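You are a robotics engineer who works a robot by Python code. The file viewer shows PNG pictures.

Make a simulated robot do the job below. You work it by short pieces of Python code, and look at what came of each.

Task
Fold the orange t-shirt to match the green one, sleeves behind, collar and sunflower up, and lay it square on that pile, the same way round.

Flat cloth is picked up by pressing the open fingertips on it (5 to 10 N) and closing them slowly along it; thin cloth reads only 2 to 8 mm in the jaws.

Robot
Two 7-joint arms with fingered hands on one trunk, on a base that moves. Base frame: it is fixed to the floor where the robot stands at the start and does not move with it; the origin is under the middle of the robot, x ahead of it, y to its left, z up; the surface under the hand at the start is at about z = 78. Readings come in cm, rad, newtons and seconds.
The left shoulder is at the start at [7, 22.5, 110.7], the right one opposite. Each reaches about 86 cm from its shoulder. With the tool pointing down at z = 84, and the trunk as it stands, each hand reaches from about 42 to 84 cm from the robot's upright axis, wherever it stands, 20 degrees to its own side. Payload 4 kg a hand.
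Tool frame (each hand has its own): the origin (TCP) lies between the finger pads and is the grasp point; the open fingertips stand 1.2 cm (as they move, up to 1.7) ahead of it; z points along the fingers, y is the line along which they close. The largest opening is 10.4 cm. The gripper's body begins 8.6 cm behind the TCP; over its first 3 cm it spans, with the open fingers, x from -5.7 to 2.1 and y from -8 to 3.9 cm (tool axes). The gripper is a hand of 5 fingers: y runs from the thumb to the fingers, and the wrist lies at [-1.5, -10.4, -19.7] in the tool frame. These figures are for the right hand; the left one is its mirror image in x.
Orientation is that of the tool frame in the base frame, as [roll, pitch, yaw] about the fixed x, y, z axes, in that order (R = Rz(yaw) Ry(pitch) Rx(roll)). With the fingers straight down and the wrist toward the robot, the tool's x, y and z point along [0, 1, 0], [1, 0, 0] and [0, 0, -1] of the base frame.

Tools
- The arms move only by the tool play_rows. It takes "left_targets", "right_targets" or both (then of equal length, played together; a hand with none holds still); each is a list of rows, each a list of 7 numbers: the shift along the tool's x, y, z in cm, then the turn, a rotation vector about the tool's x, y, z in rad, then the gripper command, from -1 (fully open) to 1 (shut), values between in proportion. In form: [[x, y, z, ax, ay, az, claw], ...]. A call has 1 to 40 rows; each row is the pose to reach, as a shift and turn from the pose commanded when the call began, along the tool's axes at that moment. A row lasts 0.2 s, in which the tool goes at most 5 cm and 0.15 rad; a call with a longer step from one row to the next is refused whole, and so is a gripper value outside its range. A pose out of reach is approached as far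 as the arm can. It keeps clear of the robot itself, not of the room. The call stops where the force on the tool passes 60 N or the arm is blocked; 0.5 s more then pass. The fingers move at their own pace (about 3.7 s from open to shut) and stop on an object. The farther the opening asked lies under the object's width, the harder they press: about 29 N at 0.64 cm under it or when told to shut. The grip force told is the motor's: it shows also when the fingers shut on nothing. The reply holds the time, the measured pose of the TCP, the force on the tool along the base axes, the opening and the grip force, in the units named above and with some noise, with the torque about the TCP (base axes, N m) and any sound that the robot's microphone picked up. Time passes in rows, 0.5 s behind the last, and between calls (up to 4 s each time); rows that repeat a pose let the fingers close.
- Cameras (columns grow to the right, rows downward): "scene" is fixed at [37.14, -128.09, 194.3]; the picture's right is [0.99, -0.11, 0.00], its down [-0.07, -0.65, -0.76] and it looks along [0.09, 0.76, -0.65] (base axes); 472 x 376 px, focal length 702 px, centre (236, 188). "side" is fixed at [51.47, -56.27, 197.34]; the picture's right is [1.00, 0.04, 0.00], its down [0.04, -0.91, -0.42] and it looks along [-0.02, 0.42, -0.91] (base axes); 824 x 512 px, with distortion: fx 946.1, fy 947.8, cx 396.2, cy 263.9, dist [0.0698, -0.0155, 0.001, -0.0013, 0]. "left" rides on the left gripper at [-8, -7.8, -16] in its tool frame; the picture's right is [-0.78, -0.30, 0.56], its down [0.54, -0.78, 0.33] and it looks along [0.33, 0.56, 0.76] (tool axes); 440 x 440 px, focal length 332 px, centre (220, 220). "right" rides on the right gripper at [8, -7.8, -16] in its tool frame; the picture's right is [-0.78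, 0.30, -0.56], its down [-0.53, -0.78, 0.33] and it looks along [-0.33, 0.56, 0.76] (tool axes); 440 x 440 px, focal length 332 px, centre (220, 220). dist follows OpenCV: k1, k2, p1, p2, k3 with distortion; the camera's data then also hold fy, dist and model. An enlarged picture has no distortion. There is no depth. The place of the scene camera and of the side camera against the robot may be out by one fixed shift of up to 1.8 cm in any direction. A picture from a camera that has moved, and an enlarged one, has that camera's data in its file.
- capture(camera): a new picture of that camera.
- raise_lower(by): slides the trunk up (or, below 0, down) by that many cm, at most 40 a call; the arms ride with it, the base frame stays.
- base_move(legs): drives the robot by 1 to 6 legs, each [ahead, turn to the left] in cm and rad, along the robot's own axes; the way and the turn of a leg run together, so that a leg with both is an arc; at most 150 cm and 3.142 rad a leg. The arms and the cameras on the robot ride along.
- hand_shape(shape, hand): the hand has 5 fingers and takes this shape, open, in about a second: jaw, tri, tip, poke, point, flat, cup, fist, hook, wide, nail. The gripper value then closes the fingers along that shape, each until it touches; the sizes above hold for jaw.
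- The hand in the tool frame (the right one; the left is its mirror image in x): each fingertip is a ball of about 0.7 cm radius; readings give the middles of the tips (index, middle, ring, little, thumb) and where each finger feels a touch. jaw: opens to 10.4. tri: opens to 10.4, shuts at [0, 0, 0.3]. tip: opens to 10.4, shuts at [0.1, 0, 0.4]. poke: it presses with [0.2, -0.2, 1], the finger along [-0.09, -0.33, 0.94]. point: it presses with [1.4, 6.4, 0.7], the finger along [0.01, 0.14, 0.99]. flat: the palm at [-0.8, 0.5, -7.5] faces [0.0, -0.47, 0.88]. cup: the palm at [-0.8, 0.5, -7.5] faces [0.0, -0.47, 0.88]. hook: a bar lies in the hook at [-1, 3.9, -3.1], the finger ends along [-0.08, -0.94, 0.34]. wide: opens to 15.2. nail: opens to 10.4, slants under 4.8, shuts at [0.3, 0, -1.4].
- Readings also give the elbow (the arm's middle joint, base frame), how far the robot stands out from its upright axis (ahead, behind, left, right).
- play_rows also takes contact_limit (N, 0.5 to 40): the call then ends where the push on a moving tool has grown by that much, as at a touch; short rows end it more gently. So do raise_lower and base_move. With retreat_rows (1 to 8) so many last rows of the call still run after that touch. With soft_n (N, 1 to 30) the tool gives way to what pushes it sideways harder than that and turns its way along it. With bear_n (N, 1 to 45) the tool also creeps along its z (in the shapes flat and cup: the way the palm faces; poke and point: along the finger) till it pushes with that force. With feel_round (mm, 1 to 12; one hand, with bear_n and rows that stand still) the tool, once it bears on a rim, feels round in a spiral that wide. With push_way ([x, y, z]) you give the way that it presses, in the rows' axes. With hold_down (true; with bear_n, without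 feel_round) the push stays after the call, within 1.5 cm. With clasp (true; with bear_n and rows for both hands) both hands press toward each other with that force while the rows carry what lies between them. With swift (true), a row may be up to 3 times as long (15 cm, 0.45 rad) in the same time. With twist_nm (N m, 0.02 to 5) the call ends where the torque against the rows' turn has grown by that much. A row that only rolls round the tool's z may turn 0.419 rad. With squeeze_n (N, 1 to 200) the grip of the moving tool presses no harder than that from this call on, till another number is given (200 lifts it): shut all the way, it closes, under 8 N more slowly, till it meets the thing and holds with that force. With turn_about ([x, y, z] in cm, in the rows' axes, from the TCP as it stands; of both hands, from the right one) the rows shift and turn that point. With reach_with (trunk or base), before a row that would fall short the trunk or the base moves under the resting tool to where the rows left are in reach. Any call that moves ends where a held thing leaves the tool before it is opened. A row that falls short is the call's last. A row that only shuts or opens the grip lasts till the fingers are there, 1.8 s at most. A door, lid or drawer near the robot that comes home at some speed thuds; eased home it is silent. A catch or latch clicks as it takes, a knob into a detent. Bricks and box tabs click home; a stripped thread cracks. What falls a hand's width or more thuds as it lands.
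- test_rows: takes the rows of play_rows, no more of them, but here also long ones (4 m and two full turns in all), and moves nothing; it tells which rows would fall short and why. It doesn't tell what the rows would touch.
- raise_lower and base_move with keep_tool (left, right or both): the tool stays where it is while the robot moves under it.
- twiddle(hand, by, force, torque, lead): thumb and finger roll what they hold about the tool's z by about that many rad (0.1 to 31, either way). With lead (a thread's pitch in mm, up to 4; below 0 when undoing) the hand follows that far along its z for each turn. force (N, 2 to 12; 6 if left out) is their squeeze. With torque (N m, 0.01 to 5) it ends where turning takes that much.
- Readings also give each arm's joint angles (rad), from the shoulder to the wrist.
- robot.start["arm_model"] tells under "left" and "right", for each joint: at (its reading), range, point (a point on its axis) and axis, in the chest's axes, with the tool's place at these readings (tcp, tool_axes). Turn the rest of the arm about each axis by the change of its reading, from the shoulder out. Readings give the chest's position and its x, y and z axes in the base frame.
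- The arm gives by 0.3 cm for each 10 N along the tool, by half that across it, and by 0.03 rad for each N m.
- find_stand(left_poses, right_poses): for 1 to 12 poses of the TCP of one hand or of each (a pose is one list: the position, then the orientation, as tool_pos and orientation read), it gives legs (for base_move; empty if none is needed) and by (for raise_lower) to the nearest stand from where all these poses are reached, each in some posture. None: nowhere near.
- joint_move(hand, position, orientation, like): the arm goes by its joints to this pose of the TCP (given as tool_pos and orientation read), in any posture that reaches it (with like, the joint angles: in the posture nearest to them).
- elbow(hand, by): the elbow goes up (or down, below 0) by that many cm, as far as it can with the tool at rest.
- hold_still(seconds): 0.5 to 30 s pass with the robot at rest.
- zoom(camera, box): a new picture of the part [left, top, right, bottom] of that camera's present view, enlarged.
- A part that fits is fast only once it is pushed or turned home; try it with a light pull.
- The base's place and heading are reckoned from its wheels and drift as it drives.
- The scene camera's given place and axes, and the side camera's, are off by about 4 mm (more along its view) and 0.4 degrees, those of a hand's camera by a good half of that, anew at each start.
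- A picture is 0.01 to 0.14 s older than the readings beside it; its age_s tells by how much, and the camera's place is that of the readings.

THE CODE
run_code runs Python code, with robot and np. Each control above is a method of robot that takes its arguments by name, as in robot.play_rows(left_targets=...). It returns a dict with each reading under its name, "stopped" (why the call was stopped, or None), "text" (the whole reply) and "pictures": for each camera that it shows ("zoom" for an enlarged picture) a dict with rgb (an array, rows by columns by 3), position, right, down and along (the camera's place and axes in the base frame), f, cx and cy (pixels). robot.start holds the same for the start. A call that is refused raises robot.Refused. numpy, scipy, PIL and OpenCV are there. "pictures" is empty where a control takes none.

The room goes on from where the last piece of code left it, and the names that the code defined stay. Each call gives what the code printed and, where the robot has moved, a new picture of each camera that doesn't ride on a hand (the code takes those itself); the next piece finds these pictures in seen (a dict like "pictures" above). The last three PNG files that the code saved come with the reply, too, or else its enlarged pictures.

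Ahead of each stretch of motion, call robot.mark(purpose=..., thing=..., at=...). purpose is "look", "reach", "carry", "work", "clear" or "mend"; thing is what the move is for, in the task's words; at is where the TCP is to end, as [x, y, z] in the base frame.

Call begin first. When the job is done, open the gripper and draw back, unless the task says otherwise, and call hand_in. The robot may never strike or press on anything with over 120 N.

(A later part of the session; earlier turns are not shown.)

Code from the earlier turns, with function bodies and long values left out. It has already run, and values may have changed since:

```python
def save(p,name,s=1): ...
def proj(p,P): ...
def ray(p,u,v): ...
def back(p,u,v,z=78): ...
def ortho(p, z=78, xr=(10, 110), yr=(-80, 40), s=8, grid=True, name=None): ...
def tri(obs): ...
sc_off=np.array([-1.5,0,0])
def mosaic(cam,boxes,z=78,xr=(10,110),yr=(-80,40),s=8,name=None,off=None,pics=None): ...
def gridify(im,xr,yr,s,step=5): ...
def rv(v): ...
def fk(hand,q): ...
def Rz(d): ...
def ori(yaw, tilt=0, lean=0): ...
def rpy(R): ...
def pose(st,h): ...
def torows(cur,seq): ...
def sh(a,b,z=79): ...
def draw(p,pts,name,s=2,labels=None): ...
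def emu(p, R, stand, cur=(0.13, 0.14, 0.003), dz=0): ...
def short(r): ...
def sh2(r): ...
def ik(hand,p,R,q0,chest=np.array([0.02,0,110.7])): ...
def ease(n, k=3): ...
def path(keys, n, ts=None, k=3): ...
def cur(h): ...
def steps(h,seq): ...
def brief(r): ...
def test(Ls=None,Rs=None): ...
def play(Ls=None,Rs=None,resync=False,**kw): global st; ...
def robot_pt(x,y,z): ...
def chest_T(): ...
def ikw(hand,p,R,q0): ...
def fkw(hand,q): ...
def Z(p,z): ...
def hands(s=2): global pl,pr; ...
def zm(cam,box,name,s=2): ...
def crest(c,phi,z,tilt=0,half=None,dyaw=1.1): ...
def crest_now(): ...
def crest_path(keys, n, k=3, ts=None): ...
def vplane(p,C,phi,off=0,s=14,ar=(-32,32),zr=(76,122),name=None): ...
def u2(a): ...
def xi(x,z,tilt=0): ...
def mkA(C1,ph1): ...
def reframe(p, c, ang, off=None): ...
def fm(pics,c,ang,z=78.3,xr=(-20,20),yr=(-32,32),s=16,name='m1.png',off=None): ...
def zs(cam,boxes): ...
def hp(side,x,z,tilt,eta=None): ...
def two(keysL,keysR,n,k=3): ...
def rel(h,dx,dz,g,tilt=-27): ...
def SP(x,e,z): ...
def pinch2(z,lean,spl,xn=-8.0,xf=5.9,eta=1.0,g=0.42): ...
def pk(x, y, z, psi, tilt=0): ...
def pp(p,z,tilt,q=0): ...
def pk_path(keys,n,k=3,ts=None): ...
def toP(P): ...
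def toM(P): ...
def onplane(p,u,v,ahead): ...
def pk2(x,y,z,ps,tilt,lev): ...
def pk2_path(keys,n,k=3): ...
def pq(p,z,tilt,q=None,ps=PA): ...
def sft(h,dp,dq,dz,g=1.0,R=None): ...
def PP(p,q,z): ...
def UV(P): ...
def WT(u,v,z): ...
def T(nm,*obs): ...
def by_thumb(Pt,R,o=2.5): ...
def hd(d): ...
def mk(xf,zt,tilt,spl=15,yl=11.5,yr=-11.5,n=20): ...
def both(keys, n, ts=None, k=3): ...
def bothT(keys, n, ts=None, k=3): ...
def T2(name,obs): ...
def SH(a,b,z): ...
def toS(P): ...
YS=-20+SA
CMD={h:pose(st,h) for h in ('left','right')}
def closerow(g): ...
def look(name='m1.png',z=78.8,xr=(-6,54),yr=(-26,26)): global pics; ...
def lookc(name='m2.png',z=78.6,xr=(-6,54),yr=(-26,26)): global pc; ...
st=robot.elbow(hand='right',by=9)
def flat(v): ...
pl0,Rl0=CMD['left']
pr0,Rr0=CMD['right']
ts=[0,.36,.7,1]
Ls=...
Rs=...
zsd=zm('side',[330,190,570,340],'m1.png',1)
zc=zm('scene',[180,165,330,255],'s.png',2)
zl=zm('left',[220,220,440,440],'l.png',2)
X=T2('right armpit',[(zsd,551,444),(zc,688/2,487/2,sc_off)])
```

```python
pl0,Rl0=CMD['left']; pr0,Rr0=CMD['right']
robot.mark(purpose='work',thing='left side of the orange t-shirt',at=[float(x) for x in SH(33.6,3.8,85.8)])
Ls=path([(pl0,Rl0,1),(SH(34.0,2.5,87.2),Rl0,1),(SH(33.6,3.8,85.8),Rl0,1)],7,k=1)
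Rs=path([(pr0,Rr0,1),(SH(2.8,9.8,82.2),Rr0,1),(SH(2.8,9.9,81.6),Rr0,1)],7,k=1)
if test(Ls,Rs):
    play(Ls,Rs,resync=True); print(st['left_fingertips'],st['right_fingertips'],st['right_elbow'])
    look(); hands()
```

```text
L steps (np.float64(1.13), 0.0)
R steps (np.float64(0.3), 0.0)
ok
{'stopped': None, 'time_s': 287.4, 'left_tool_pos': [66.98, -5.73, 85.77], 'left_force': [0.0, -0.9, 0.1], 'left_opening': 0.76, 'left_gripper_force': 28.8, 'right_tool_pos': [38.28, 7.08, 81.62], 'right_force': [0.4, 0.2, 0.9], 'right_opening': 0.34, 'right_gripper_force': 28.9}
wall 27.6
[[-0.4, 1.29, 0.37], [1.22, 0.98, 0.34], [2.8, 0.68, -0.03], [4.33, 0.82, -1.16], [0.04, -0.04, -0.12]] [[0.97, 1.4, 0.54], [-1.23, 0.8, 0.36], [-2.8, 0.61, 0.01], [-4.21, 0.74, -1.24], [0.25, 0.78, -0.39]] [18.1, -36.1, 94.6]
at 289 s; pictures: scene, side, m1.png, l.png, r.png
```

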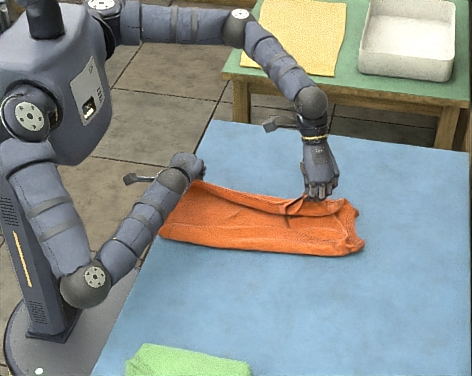

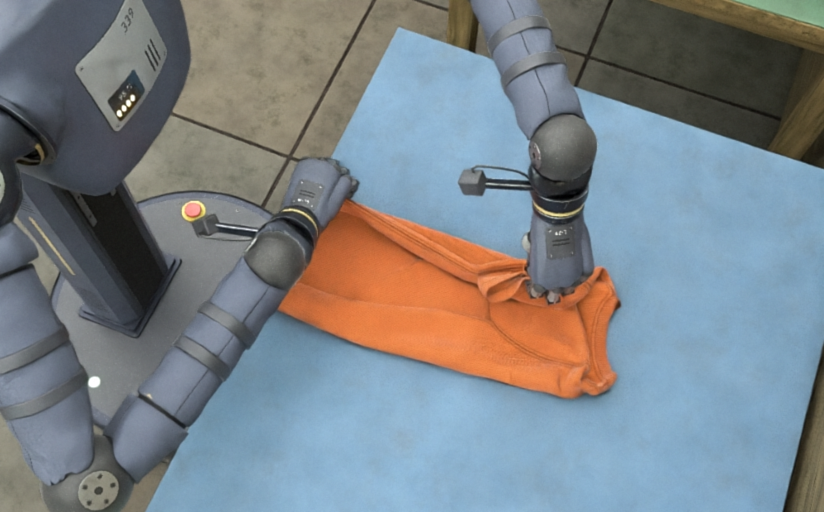

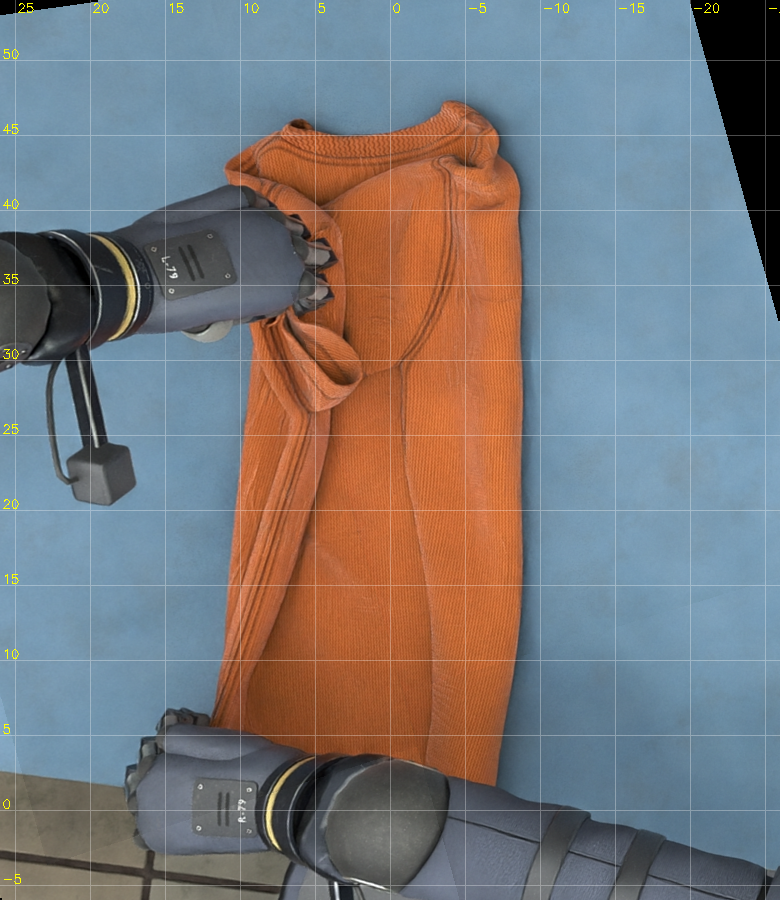

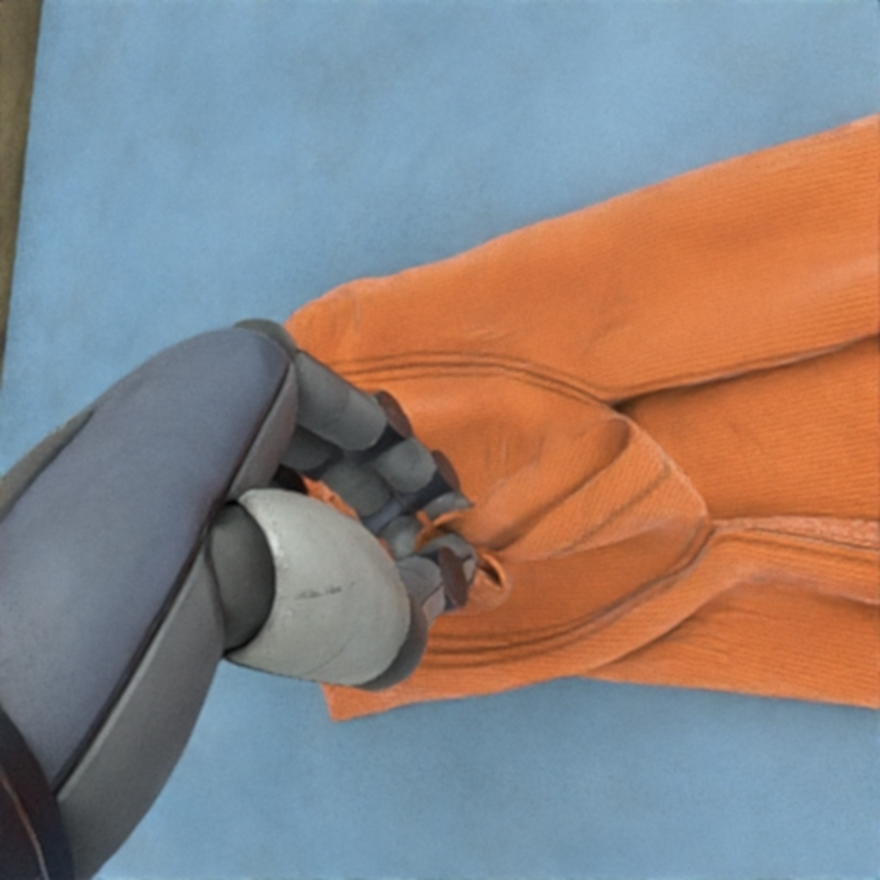

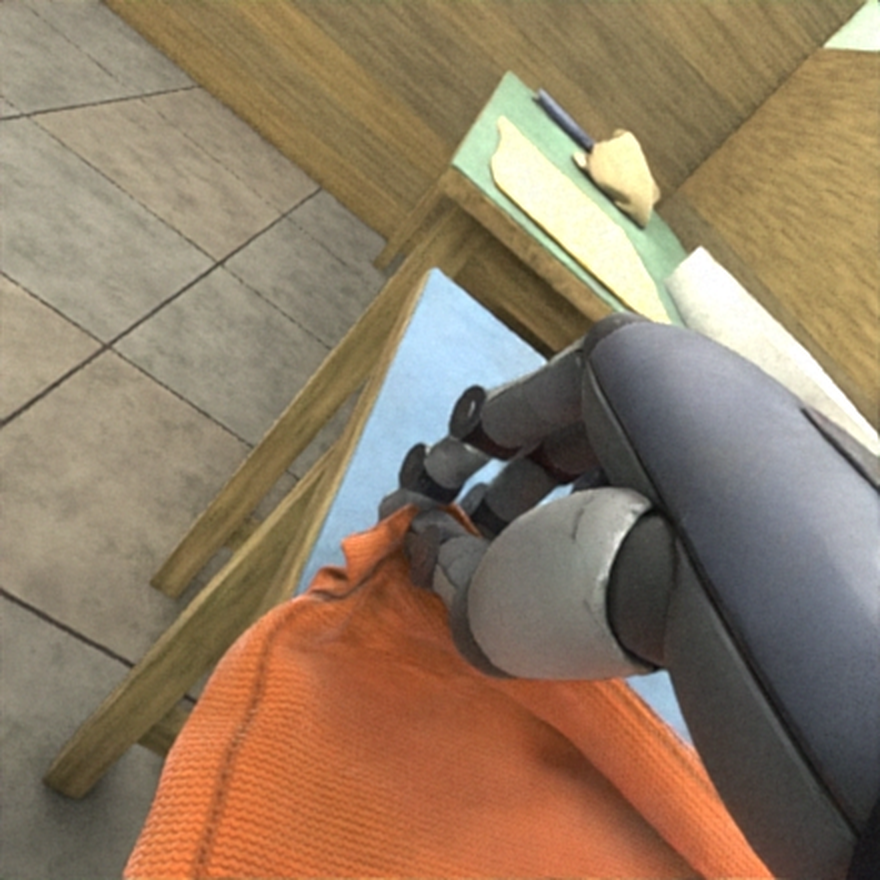

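```python
pl0,Rl0=CMD['left']; pr0,Rr0=CMD['right']
robot.mark(purpose='mend',thing='left side of the orange t-shirt',at=[float(x) for x in SH(33.6,19,89)])
Ls=path([(pl0,Rl0,1),(SH(33.6,9,91.8),ori(YS-68,-5),1),(SH(33.6,19,89),ori(YS-70,5),1)],11,k=2)
Rs=path([(pr0,Rr0,1),(SH(2.8,10.8,81.7),ori(YS+88,18),1),(SH(2.8,11.6,81.4),ori(YS+88,12),1)],11,k=2)
if test(Ls,Rs):
    play(Ls,Rs,resync=True); print(st['left_fingertips'],st['right_fingertips'],st['right_elbow'])
    look(); hands()
```

```text
L steps (np.float64(2.37), 0.045)
R steps (np.float64(0.21), 0.023)
ok
{'stopped': None, 'time_s': 291.8, 'left_tool_pos': [70.35, 9.05, 88.95], 'left_force': [0.2, -0.9, -0.4], 'left_opening': 0.61, 'left_gripper_force': 29.1, 'right_tool_pos': [38.68, 8.84, 81.42], 'right_force': [0.7, 0.7, 1.1], 'right_opening': 0.34, 'right_gripper_force': 29.3}
wall 44.4
[[-0.16, 1.25, 0.43], [1.08, 0.98, 0.38], [2.78, 0.65, 0.04], [4.33, 0.82, -1.16], [0.14, -0.02, -0.06]] [[0.97, 1.4, 0.54], [-1.23, 0.8, 0.36], [-2.8, 0.61, 0.01], [-4.21, 0.74, -1.24], [0.16, 0.95, -0.46]] [22.6, -33.0, 94.3]
at 293 s; pictures: scene, side, m1.png, l.png, r.png
```

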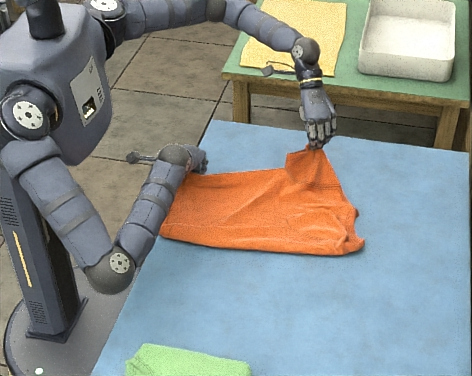

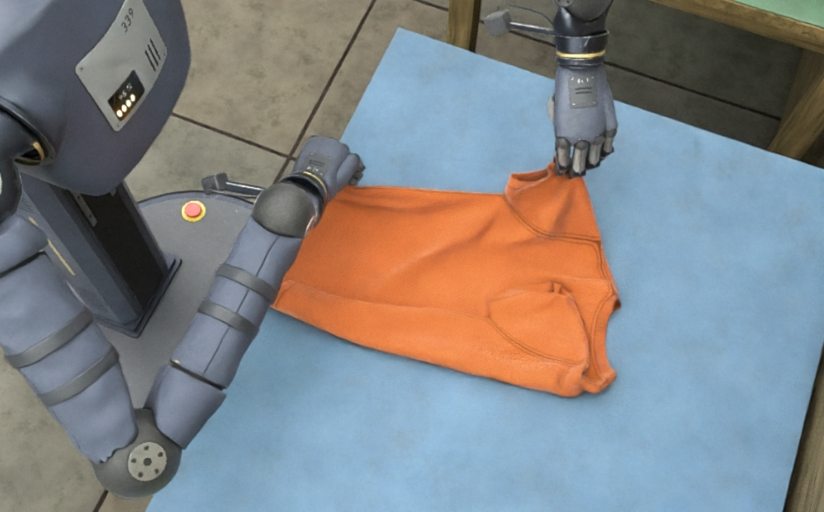

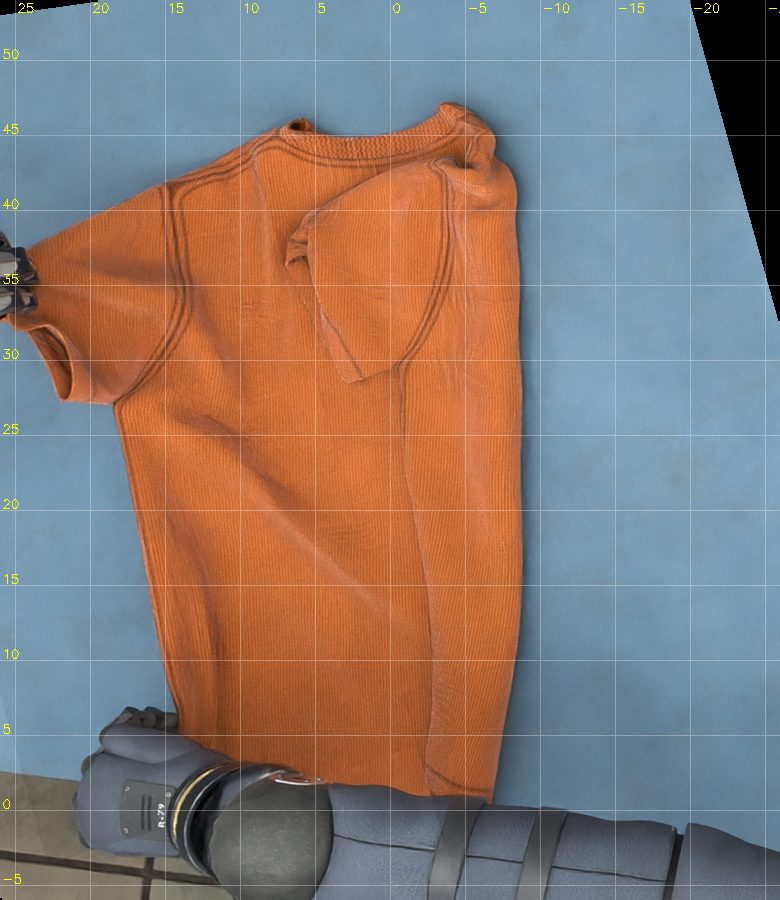

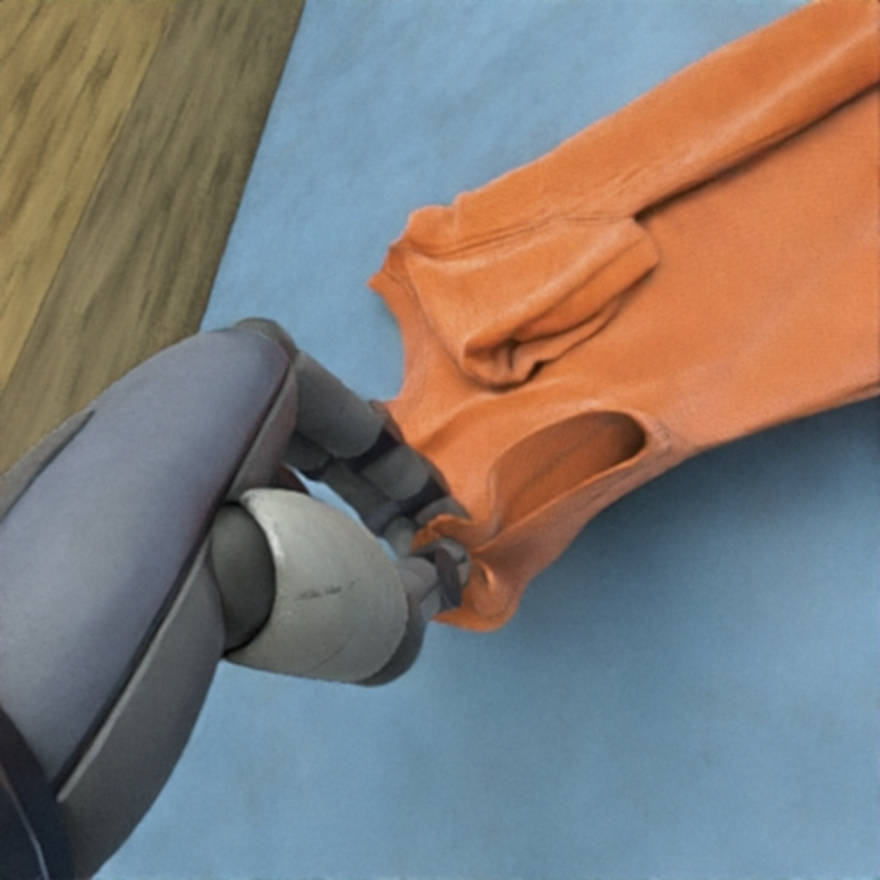

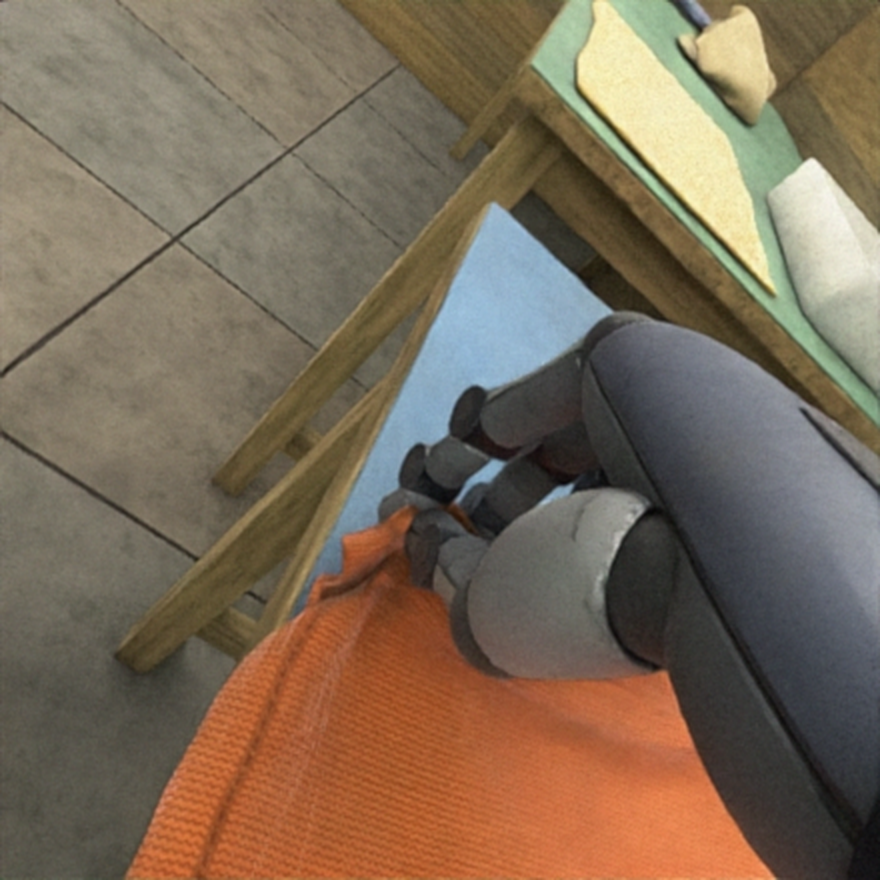

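```python
pl0,Rl0=CMD['left']; pr0,Rr0=CMD['right']
robot.mark(purpose='work',thing='left side of the orange t-shirt',at=[float(x) for x in SH(33.6,0,84.5)])
ts=[0,.33,.68,1]
Ls=path([(pl0,Rl0,1),(SH(33.6,12.5,89.6),ori(YS-68,-3),1),(SH(33.6,5,88.2),ori(YS-66,-10),1),(SH(33.6,0,84.5),ori(YS-66,-15),1)],14,ts=ts,k=2)
Rs=path([(pr0,Rr0,1),(SH(2.8,10.6,81.9),ori(YS+88,17),1),(SH(2.8,8.6,81.9),ori(YS+88,25),1),(SH(2.8,7.3,81.4),ori(YS+88,32),1)],14,ts=ts,k=2)
if test(Ls,Rs):
    play(Ls,Rs,resync=True); print(st['left_fingertips'],st['right_fingertips'],st['right_elbow'])
    look(); hands()
```

```text
L steps (np.float64(1.9), 0.037)
R steps (np.float64(0.52), 0.033)
ok
{'stopped': None, 'time_s': 296.6, 'left_tool_pos': [66.1, -9.55, 84.57], 'left_force': [0.0, 0.4, -1.6], 'left_opening': 0.46, 'left_gripper_force': 29.1, 'right_tool_pos': [37.78, 4.45, 81.4], 'right_force': [1.5, -0.9, 0.2], 'right_opening': 0.34, 'right_gripper_force': 28.9}
wall 45.4
[[-0.06, 1.38, 0.34], [1.21, 1.08, 0.41], [2.78, 0.39, 0.1], [4.3, 0.73, -1.2], [0.27, 0.03, -0.08]] [[0.97, 1.4, 0.54], [-1.23, 0.8, 0.36], [-2.8, 0.61, 0.01], [-4.21, 0.74, -1.24], [0.22, 0.92, -0.41]] [13.8, -37.9, 94.9]
at 298 s; pictures: scene, side, m1.png, l.png, r.png
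```

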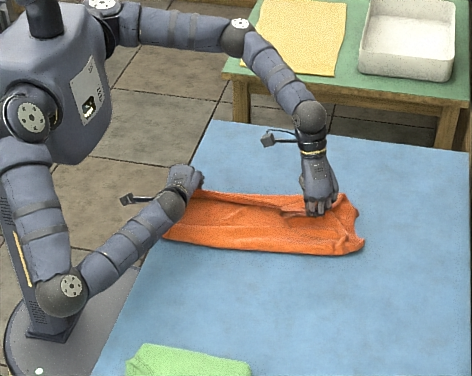

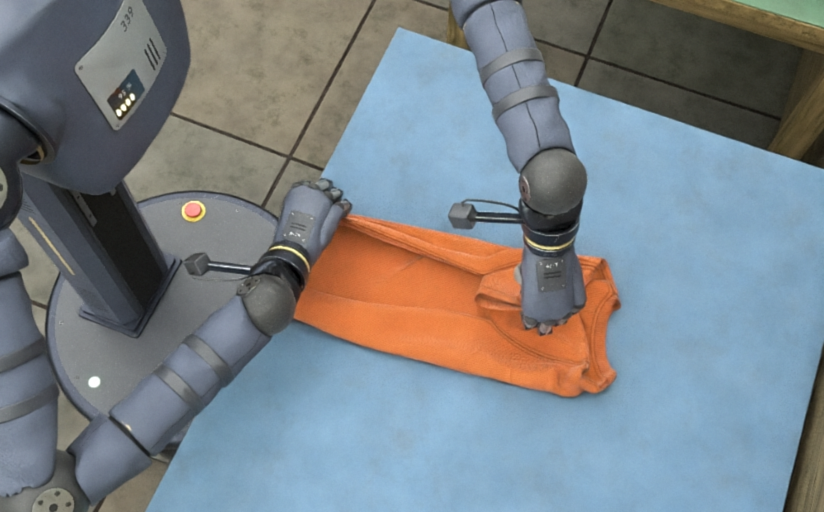

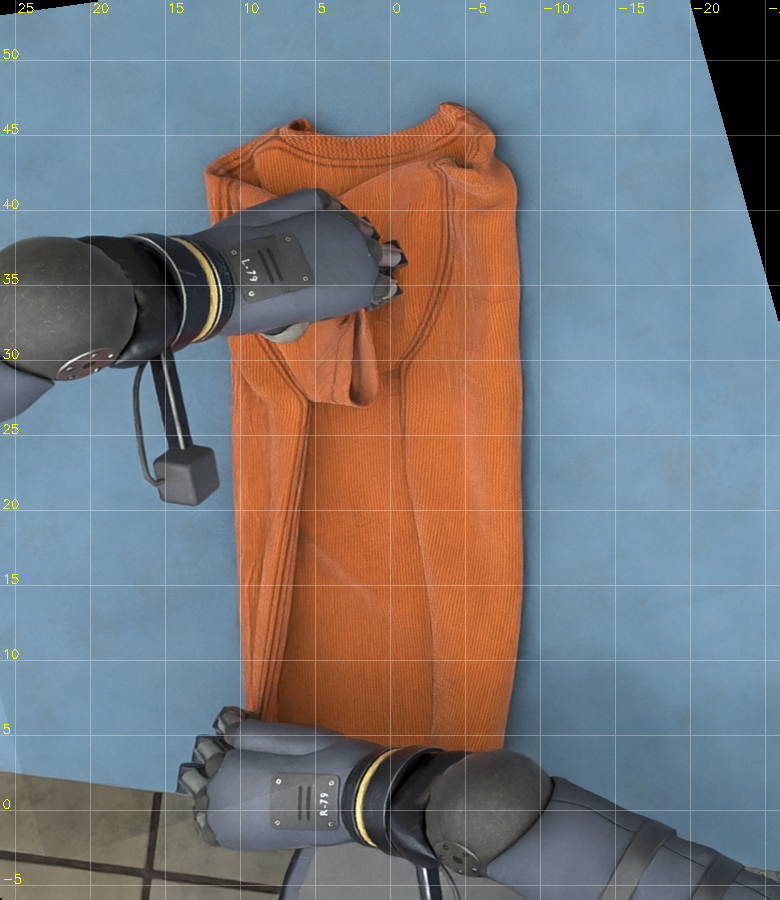

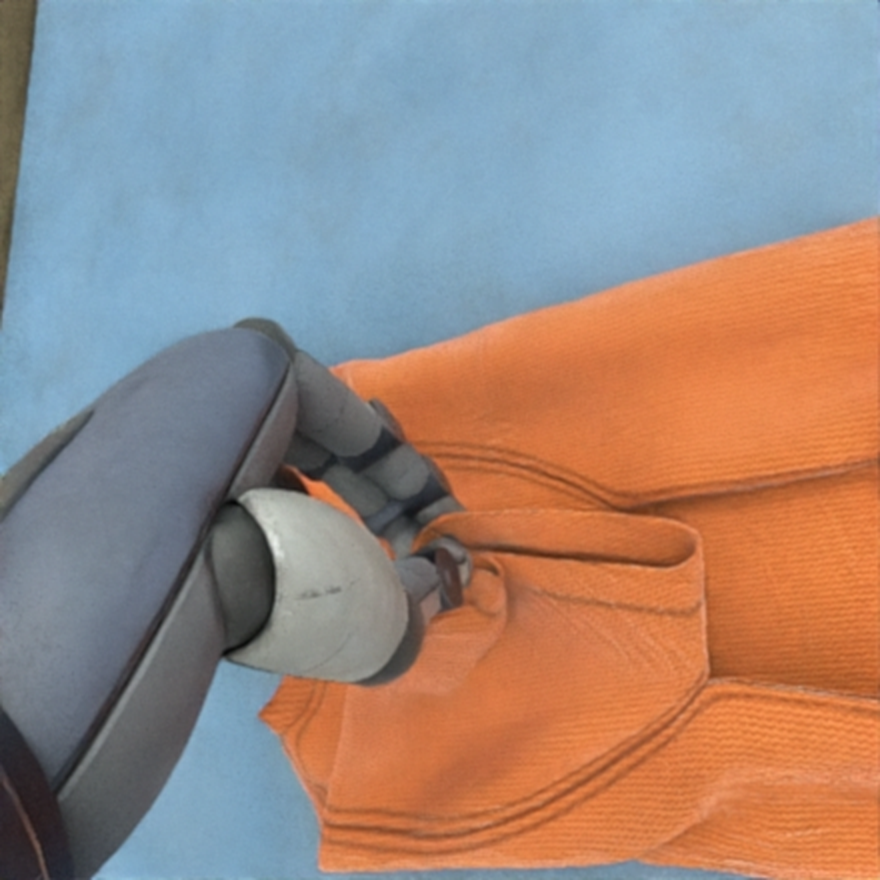

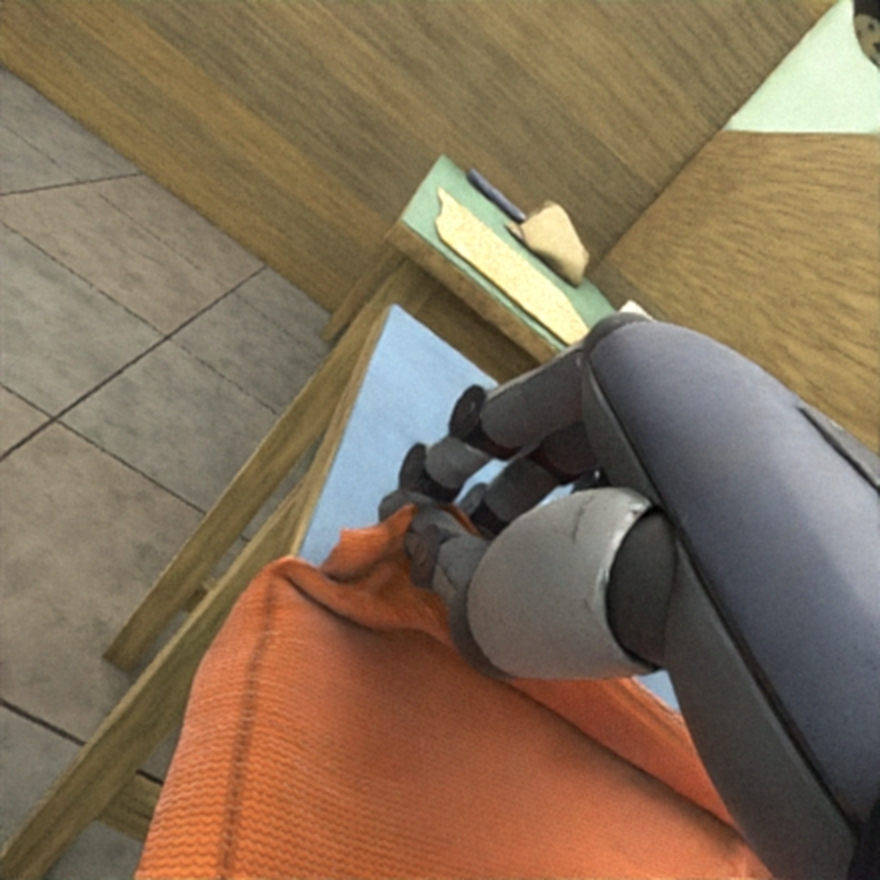

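```python
pl0,Rl0=CMD['left']; pr0,Rr0=CMD['right']
robot.mark(purpose='work',thing='left side of the orange t-shirt',at=[float(x) for x in SH(33.6,-2.6,81.8)])
Ls=path([(pl0,Rl0,1),(SH(33.6,-1.6,83.3),ori(YS-66,-18),1),(SH(33.6,-2.6,81.8),ori(YS-66,-22),1)],6,k=1)
Rs=path([(pr0,Rr0,1),(SH(2.7,6.4,81.1),ori(YS+88,36),1),(SH(2.6,5.7,80.7),ori(YS+88,40),1)],6,k=1)
if test(Ls,Rs):
    play(Ls,Rs,resync=True); print(st['left_fingertips'],st['right_fingertips'],st['right_elbow'])
    look(); hands()
```

```text
L steps (np.float64(0.82), 0.028)
R steps (np.float64(0.35), 0.028)
ok
{'stopped': None, 'time_s': 300.0, 'left_tool_pos': [65.49, -11.94, 81.8], 'left_force': [0.8, -0.1, -0.1], 'left_opening': 0.46, 'left_gripper_force': 29.6, 'right_tool_pos': [37.17, 3.07, 80.66], 'right_force': [1.4, 0.1, 1.2], 'right_opening': 0.34, 'right_gripper_force': 28.8}
wall 31.6
[[-0.06, 1.38, 0.34], [1.21, 1.08, 0.41], [2.78, 0.39, 0.1], [4.3, 0.73, -1.2], [0.27, 0.03, -0.08]] [[0.97, 1.4, 0.54], [-1.23, 0.8, 0.36], [-2.8, 0.61, 0.01], [-4.21, 0.74, -1.24], [0.22, 0.92, -0.41]] [9.7, -37.1, 93.0]
at 302 s; pictures: scene, side, m1.png, l.png, r.png
```

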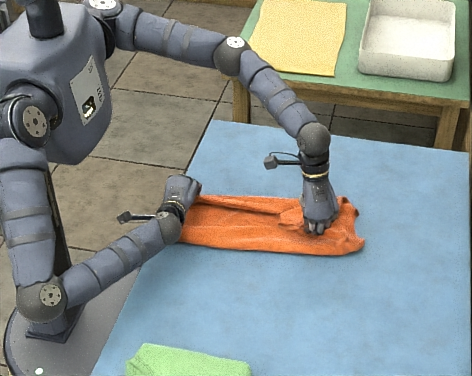

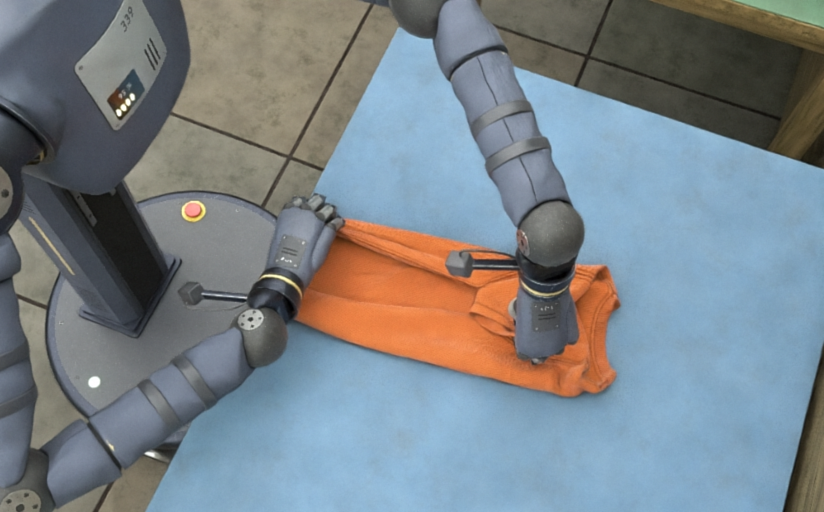

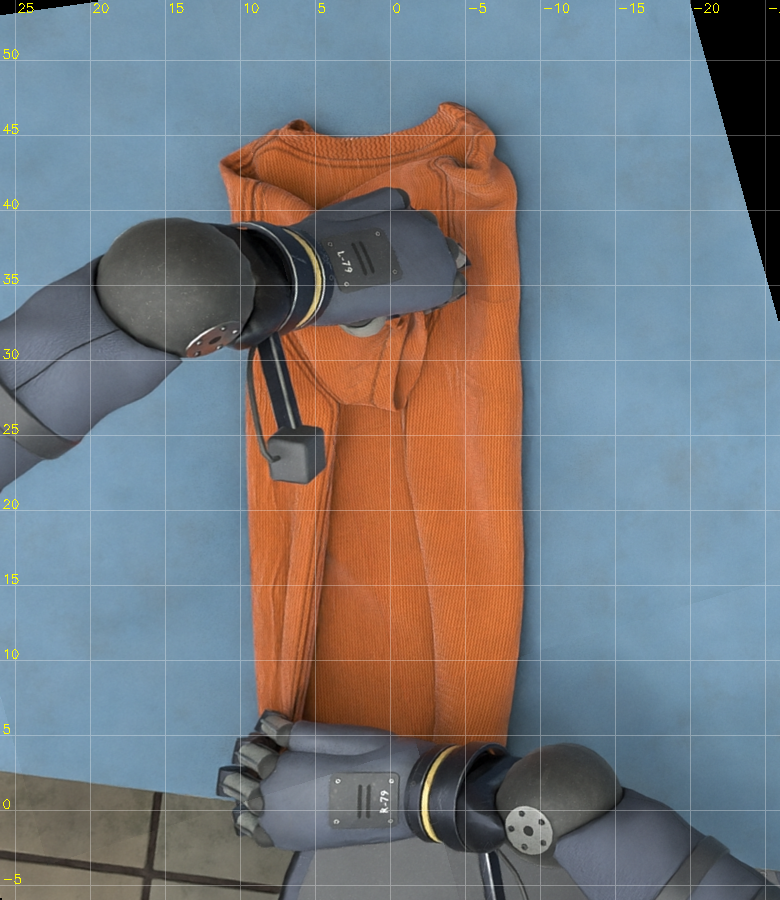

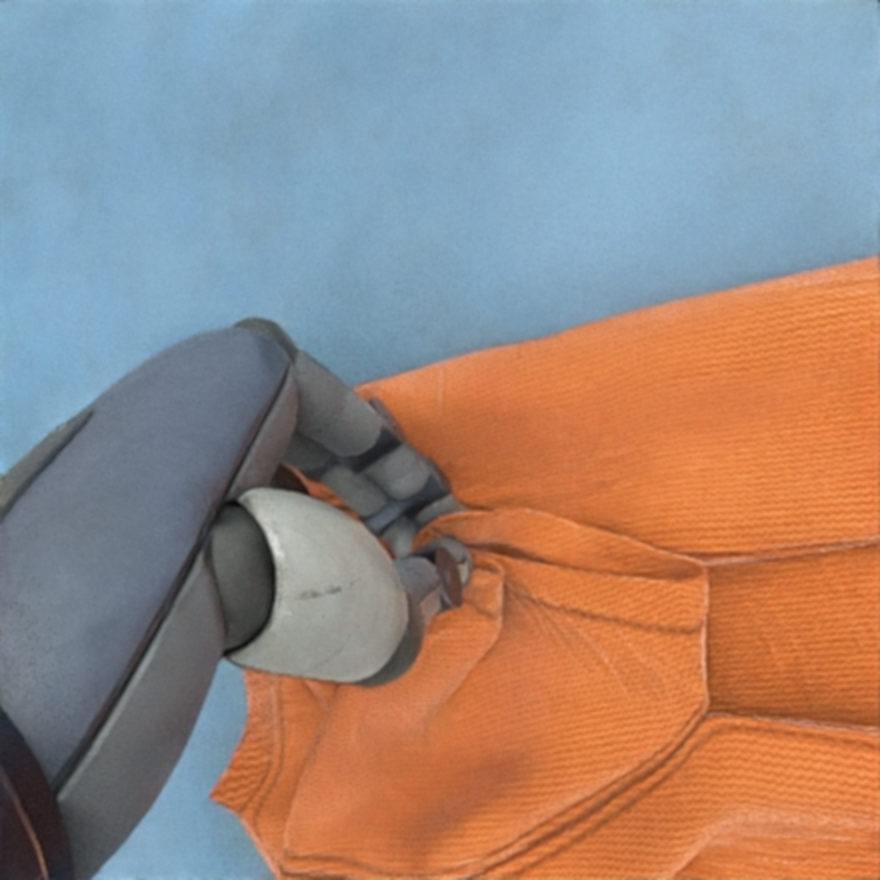

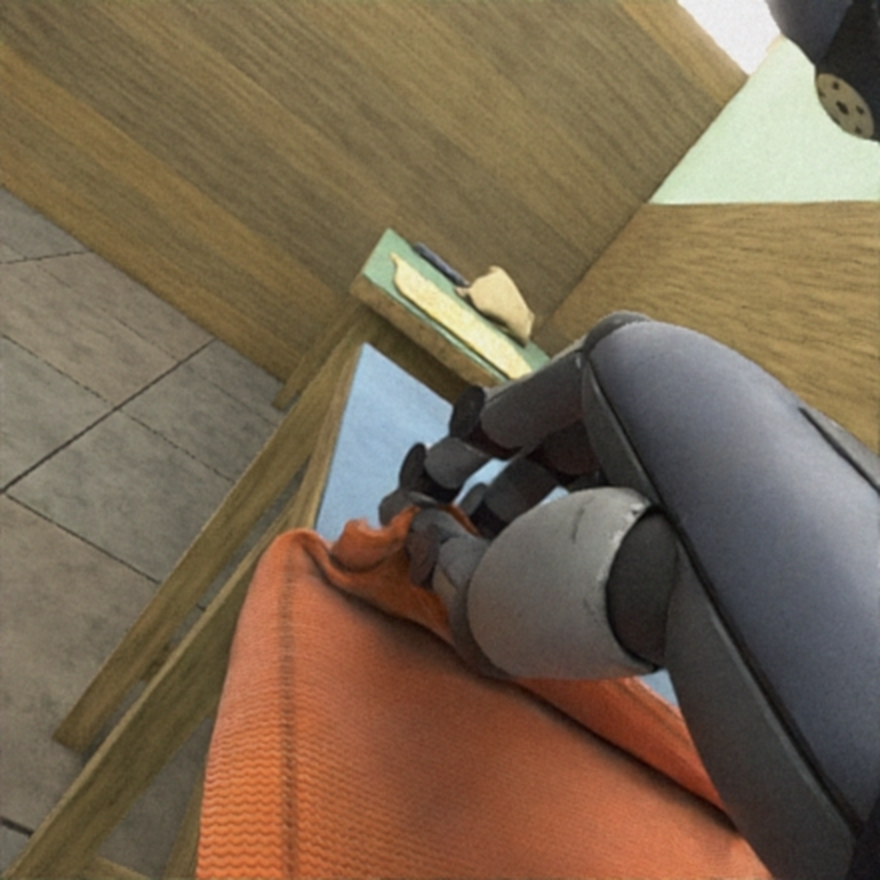

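```python
pl0,Rl0=CMD['left']; pr0,Rr0=CMD['right']
robot.mark(purpose='clear',thing='left side of the orange t-shirt',at=[float(x) for x in SH(30,-2,92)])
ts=[0,.2,.32,.58,.74,1]
Ls=path([(pl0,Rl0,1),(SH(33.6,-1.2,81.9),Rl0,1),(SH(33.6,-1.3,81.9),Rl0,0.85),(SH(33.6,-2.2,82.3),Rl0,0.3),(SH(33.6,-3.5,85),Rl0,0.3),(SH(32,-2,91),ori(YS-66,-10),0.3)],17,ts=ts,k=1)
Rs=path([(pr0,Rr0,1),(SH(2.6,6.3,80.8),Rr0,1),(SH(2.6,6.2,80.9),Rr0,0.85),(SH(2.6,5.2,81.6),Rr0,0.3),(SH(2.4,2.5,83),Rr0,0.3),(SH(1,-4,90),ori(YS+85,20),0.3)],17,ts=ts,k=1)
if test(Ls,Rs):
    play(Ls,Rs,resync=True); print(st['right_elbow'])
    look(); hands()
```

```text
L steps (np.float64(1.75), 0.05)
R steps (np.float64(2.76), 0.084)
ok
{'stopped': None, 'time_s': 305.7, 'left_tool_pos': [64.04, -11.09, 91.02], 'left_force': [0.6, -3.2, -0.6], 'left_opening': 3.53, 'left_gripper_force': 0.0, 'right_tool_pos': [33.32, -6.11, 90.01], 'right_force': [0.8, 0.4, 0.0], 'right_opening': 3.42, 'right_gripper_force': 0.0}
wall 33.7
[7.5, -44.0, 105.0]
at 306 s; pictures: scene, side, m1.png, l.png, r.png
```

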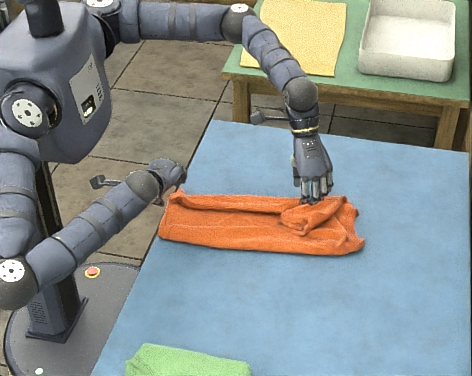

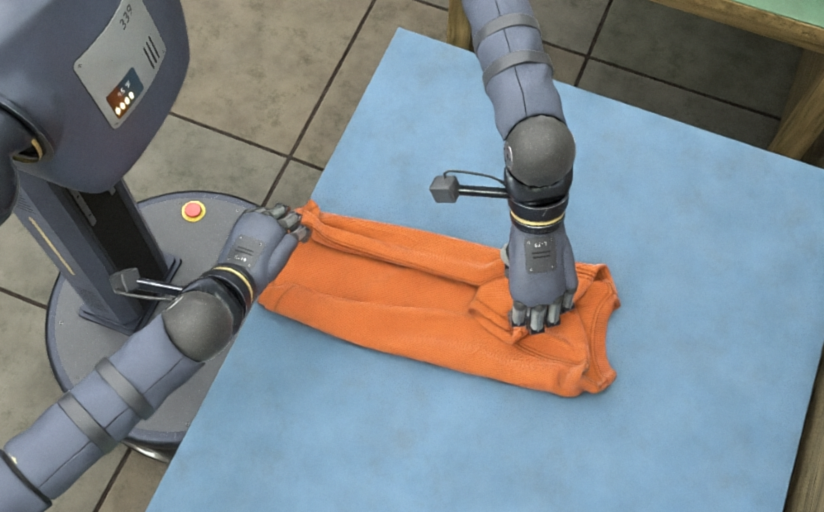

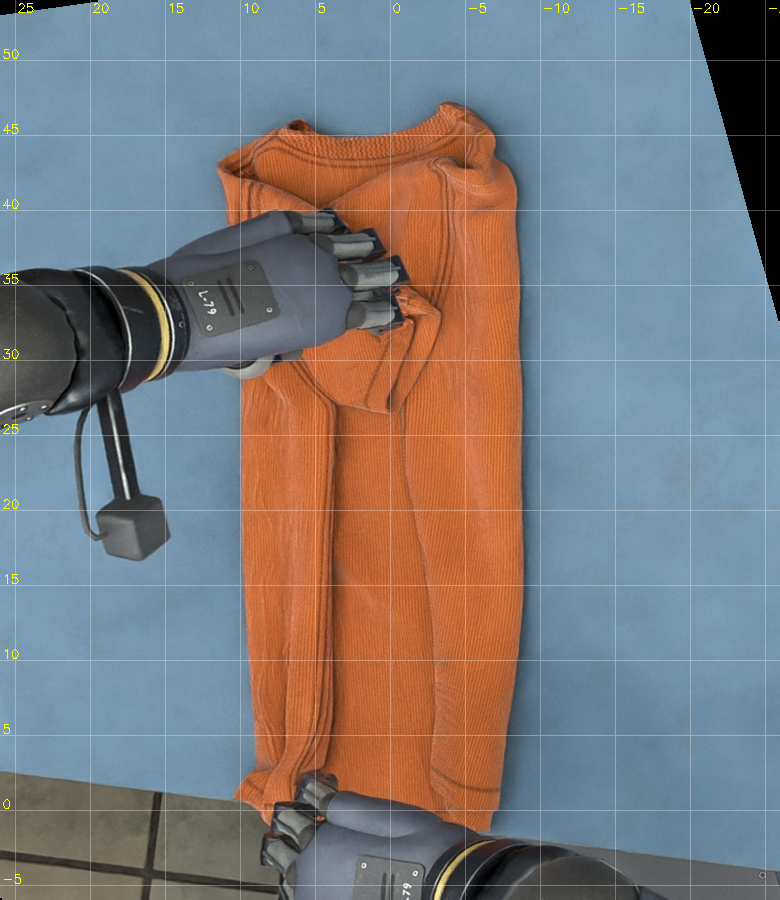

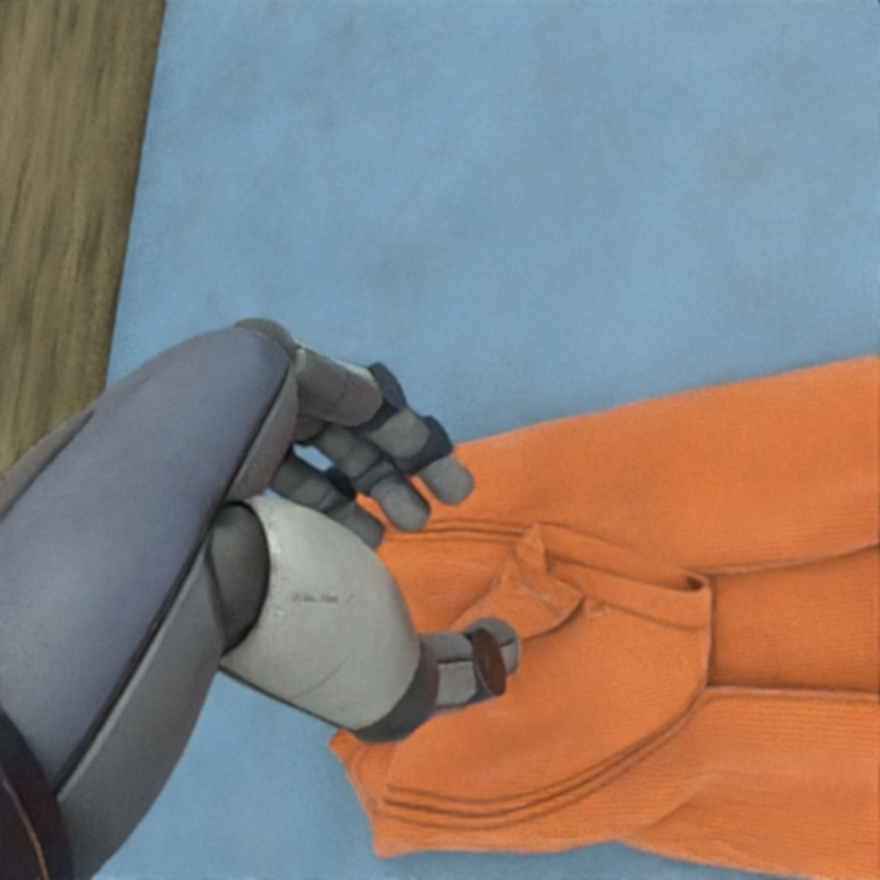

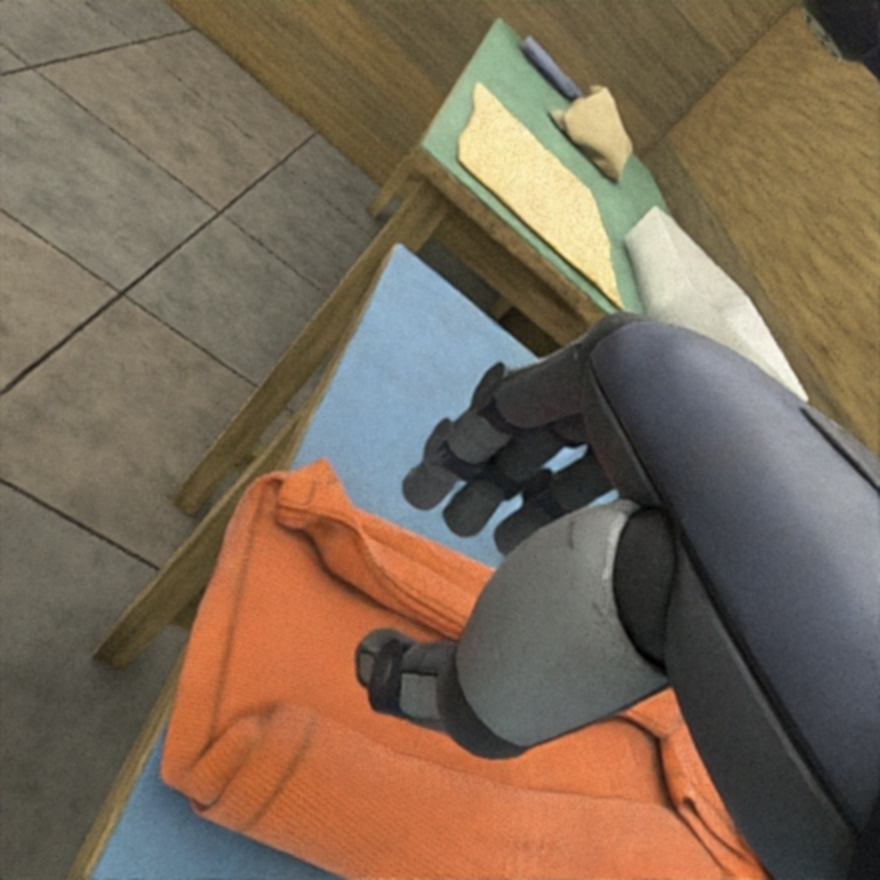

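```python
robot.mark(purpose='reach',thing='hem of the orange t-shirt',at=[float(x) for x in SH(-5,7,86)])
st=robot.base_move(legs=[[-14,0.0]]); CMD={h:pose(st,h) for h in ('left','right')}; brief(st)
print(st['robot x, y, heading'],UV(st['robot x, y, heading'][:2]+[0]),st['trunk travel left (down, up)'])
def camgap(Ls,Rs): return min(float(np.linalg.norm(a[0]+a[1]@[-8.5,-8.7,-17.3]-b[0]-b[1]@[8.5,-8.7,-17.3])) for a,b in zip(Ls,Rs))
for t,s in ((20,25),(25,30),(30,30),(15,30)):
    RHL=ori(YS-s,t); RHR=ori(YS+s,t)
    Ls=path([(*CMD['left'],0.3),(SH(4,7,91),ori(YS-s-10,t-10),0.3),(SH(-3,6.5,86),RHL,0.3)],14)
    Rs=path([(*CMD['right'],0.3),(SH(-4,-6,86),RHR,0.3)],14)
    print(t,s,round(camgap(Ls,Rs),1)); test(Ls,Rs)
```

```text
{'stopped': None, 'time_s': 307.6, 'left_tool_pos': [50.61, -6.11, 90.99], 'left_force': [-0.5, -0.9, 0.0], 'left_opening': 3.53, 'left_gripper_force': 0.0, 'right_tool_pos': [19.89, -1.02, 89.99], 'right_force': [0.1, 0.4, 0.7], 'right_opening': 3.42, 'right_gripper_force': 0.1}
[-6.13, 16.14, -0.352] [-11.3  13.1] [-64.6, 29.4]
20 25 9.1
L steps (np.float64(2.48), 0.087)
R steps (np.float64(0.99), 0.096)
ok
25 30 13.0
L steps (np.float64(2.47), 0.085)
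R steps (np.float64(0.99), 0.088)
ok
30 30 14.0
L steps (np.float64(2.52), 0.092)
R steps (np.float64(0.99), 0.089)
ok
15 30 10.7
L steps (np.float64(2.39), 0.073)
R steps (np.float64(0.99), 0.088)
ok
at 308 s; pictures: scene, side
```

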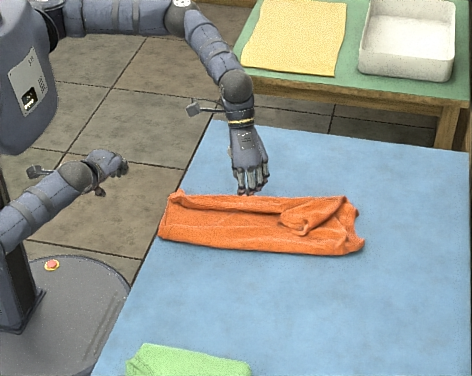

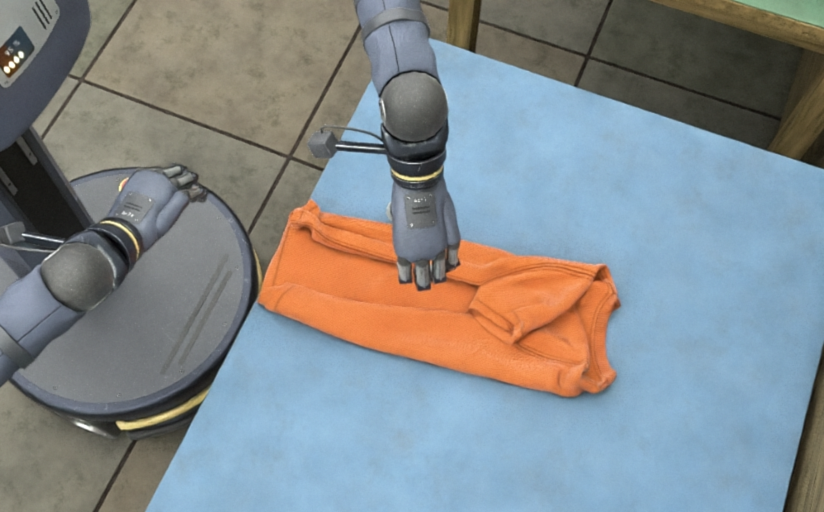

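```python
t,s=30,24
RHL=ori(YS-s,t); RHR=ori(YS+s,t)
Ls=path([(*CMD['left'],0.3),(SH(4,7.5,91),ori(YS-s-10,t-10),0.3),(SH(-5,7.5,85),RHL,0.3)],14)
Rs=path([(*CMD['right'],0.3),(SH(-6,-6.5,85),RHR,0.3)],14)
print(camgap(Ls,Rs))
if test(Ls,Rs):
    play(Ls,Rs); print(st['left_elbow'],st['right_elbow'])
    look(); hands()
```

```text
11.67821490161266
L steps (np.float64(3.03), 0.105)
R steps (np.float64(0.9), 0.098)
ok
{'stopped': None, 'time_s': 310.9, 'left_tool_pos': [30.06, 6.56, 85.05], 'left_force': [0.0, -1.4, -1.0], 'left_opening': 3.53, 'left_gripper_force': 0.2, 'right_tool_pos': [25.97, -6.87, 85.09], 'right_force': [0.0, -0.8, 0.7], 'right_opening': 3.42, 'right_gripper_force': 0.0}
wall 2.5
[34.7, 43.9, 97.5] [-16.8, -30.7, 93.4]
at 311 s; pictures: scene, side, m1.png, l.png, r.png
```

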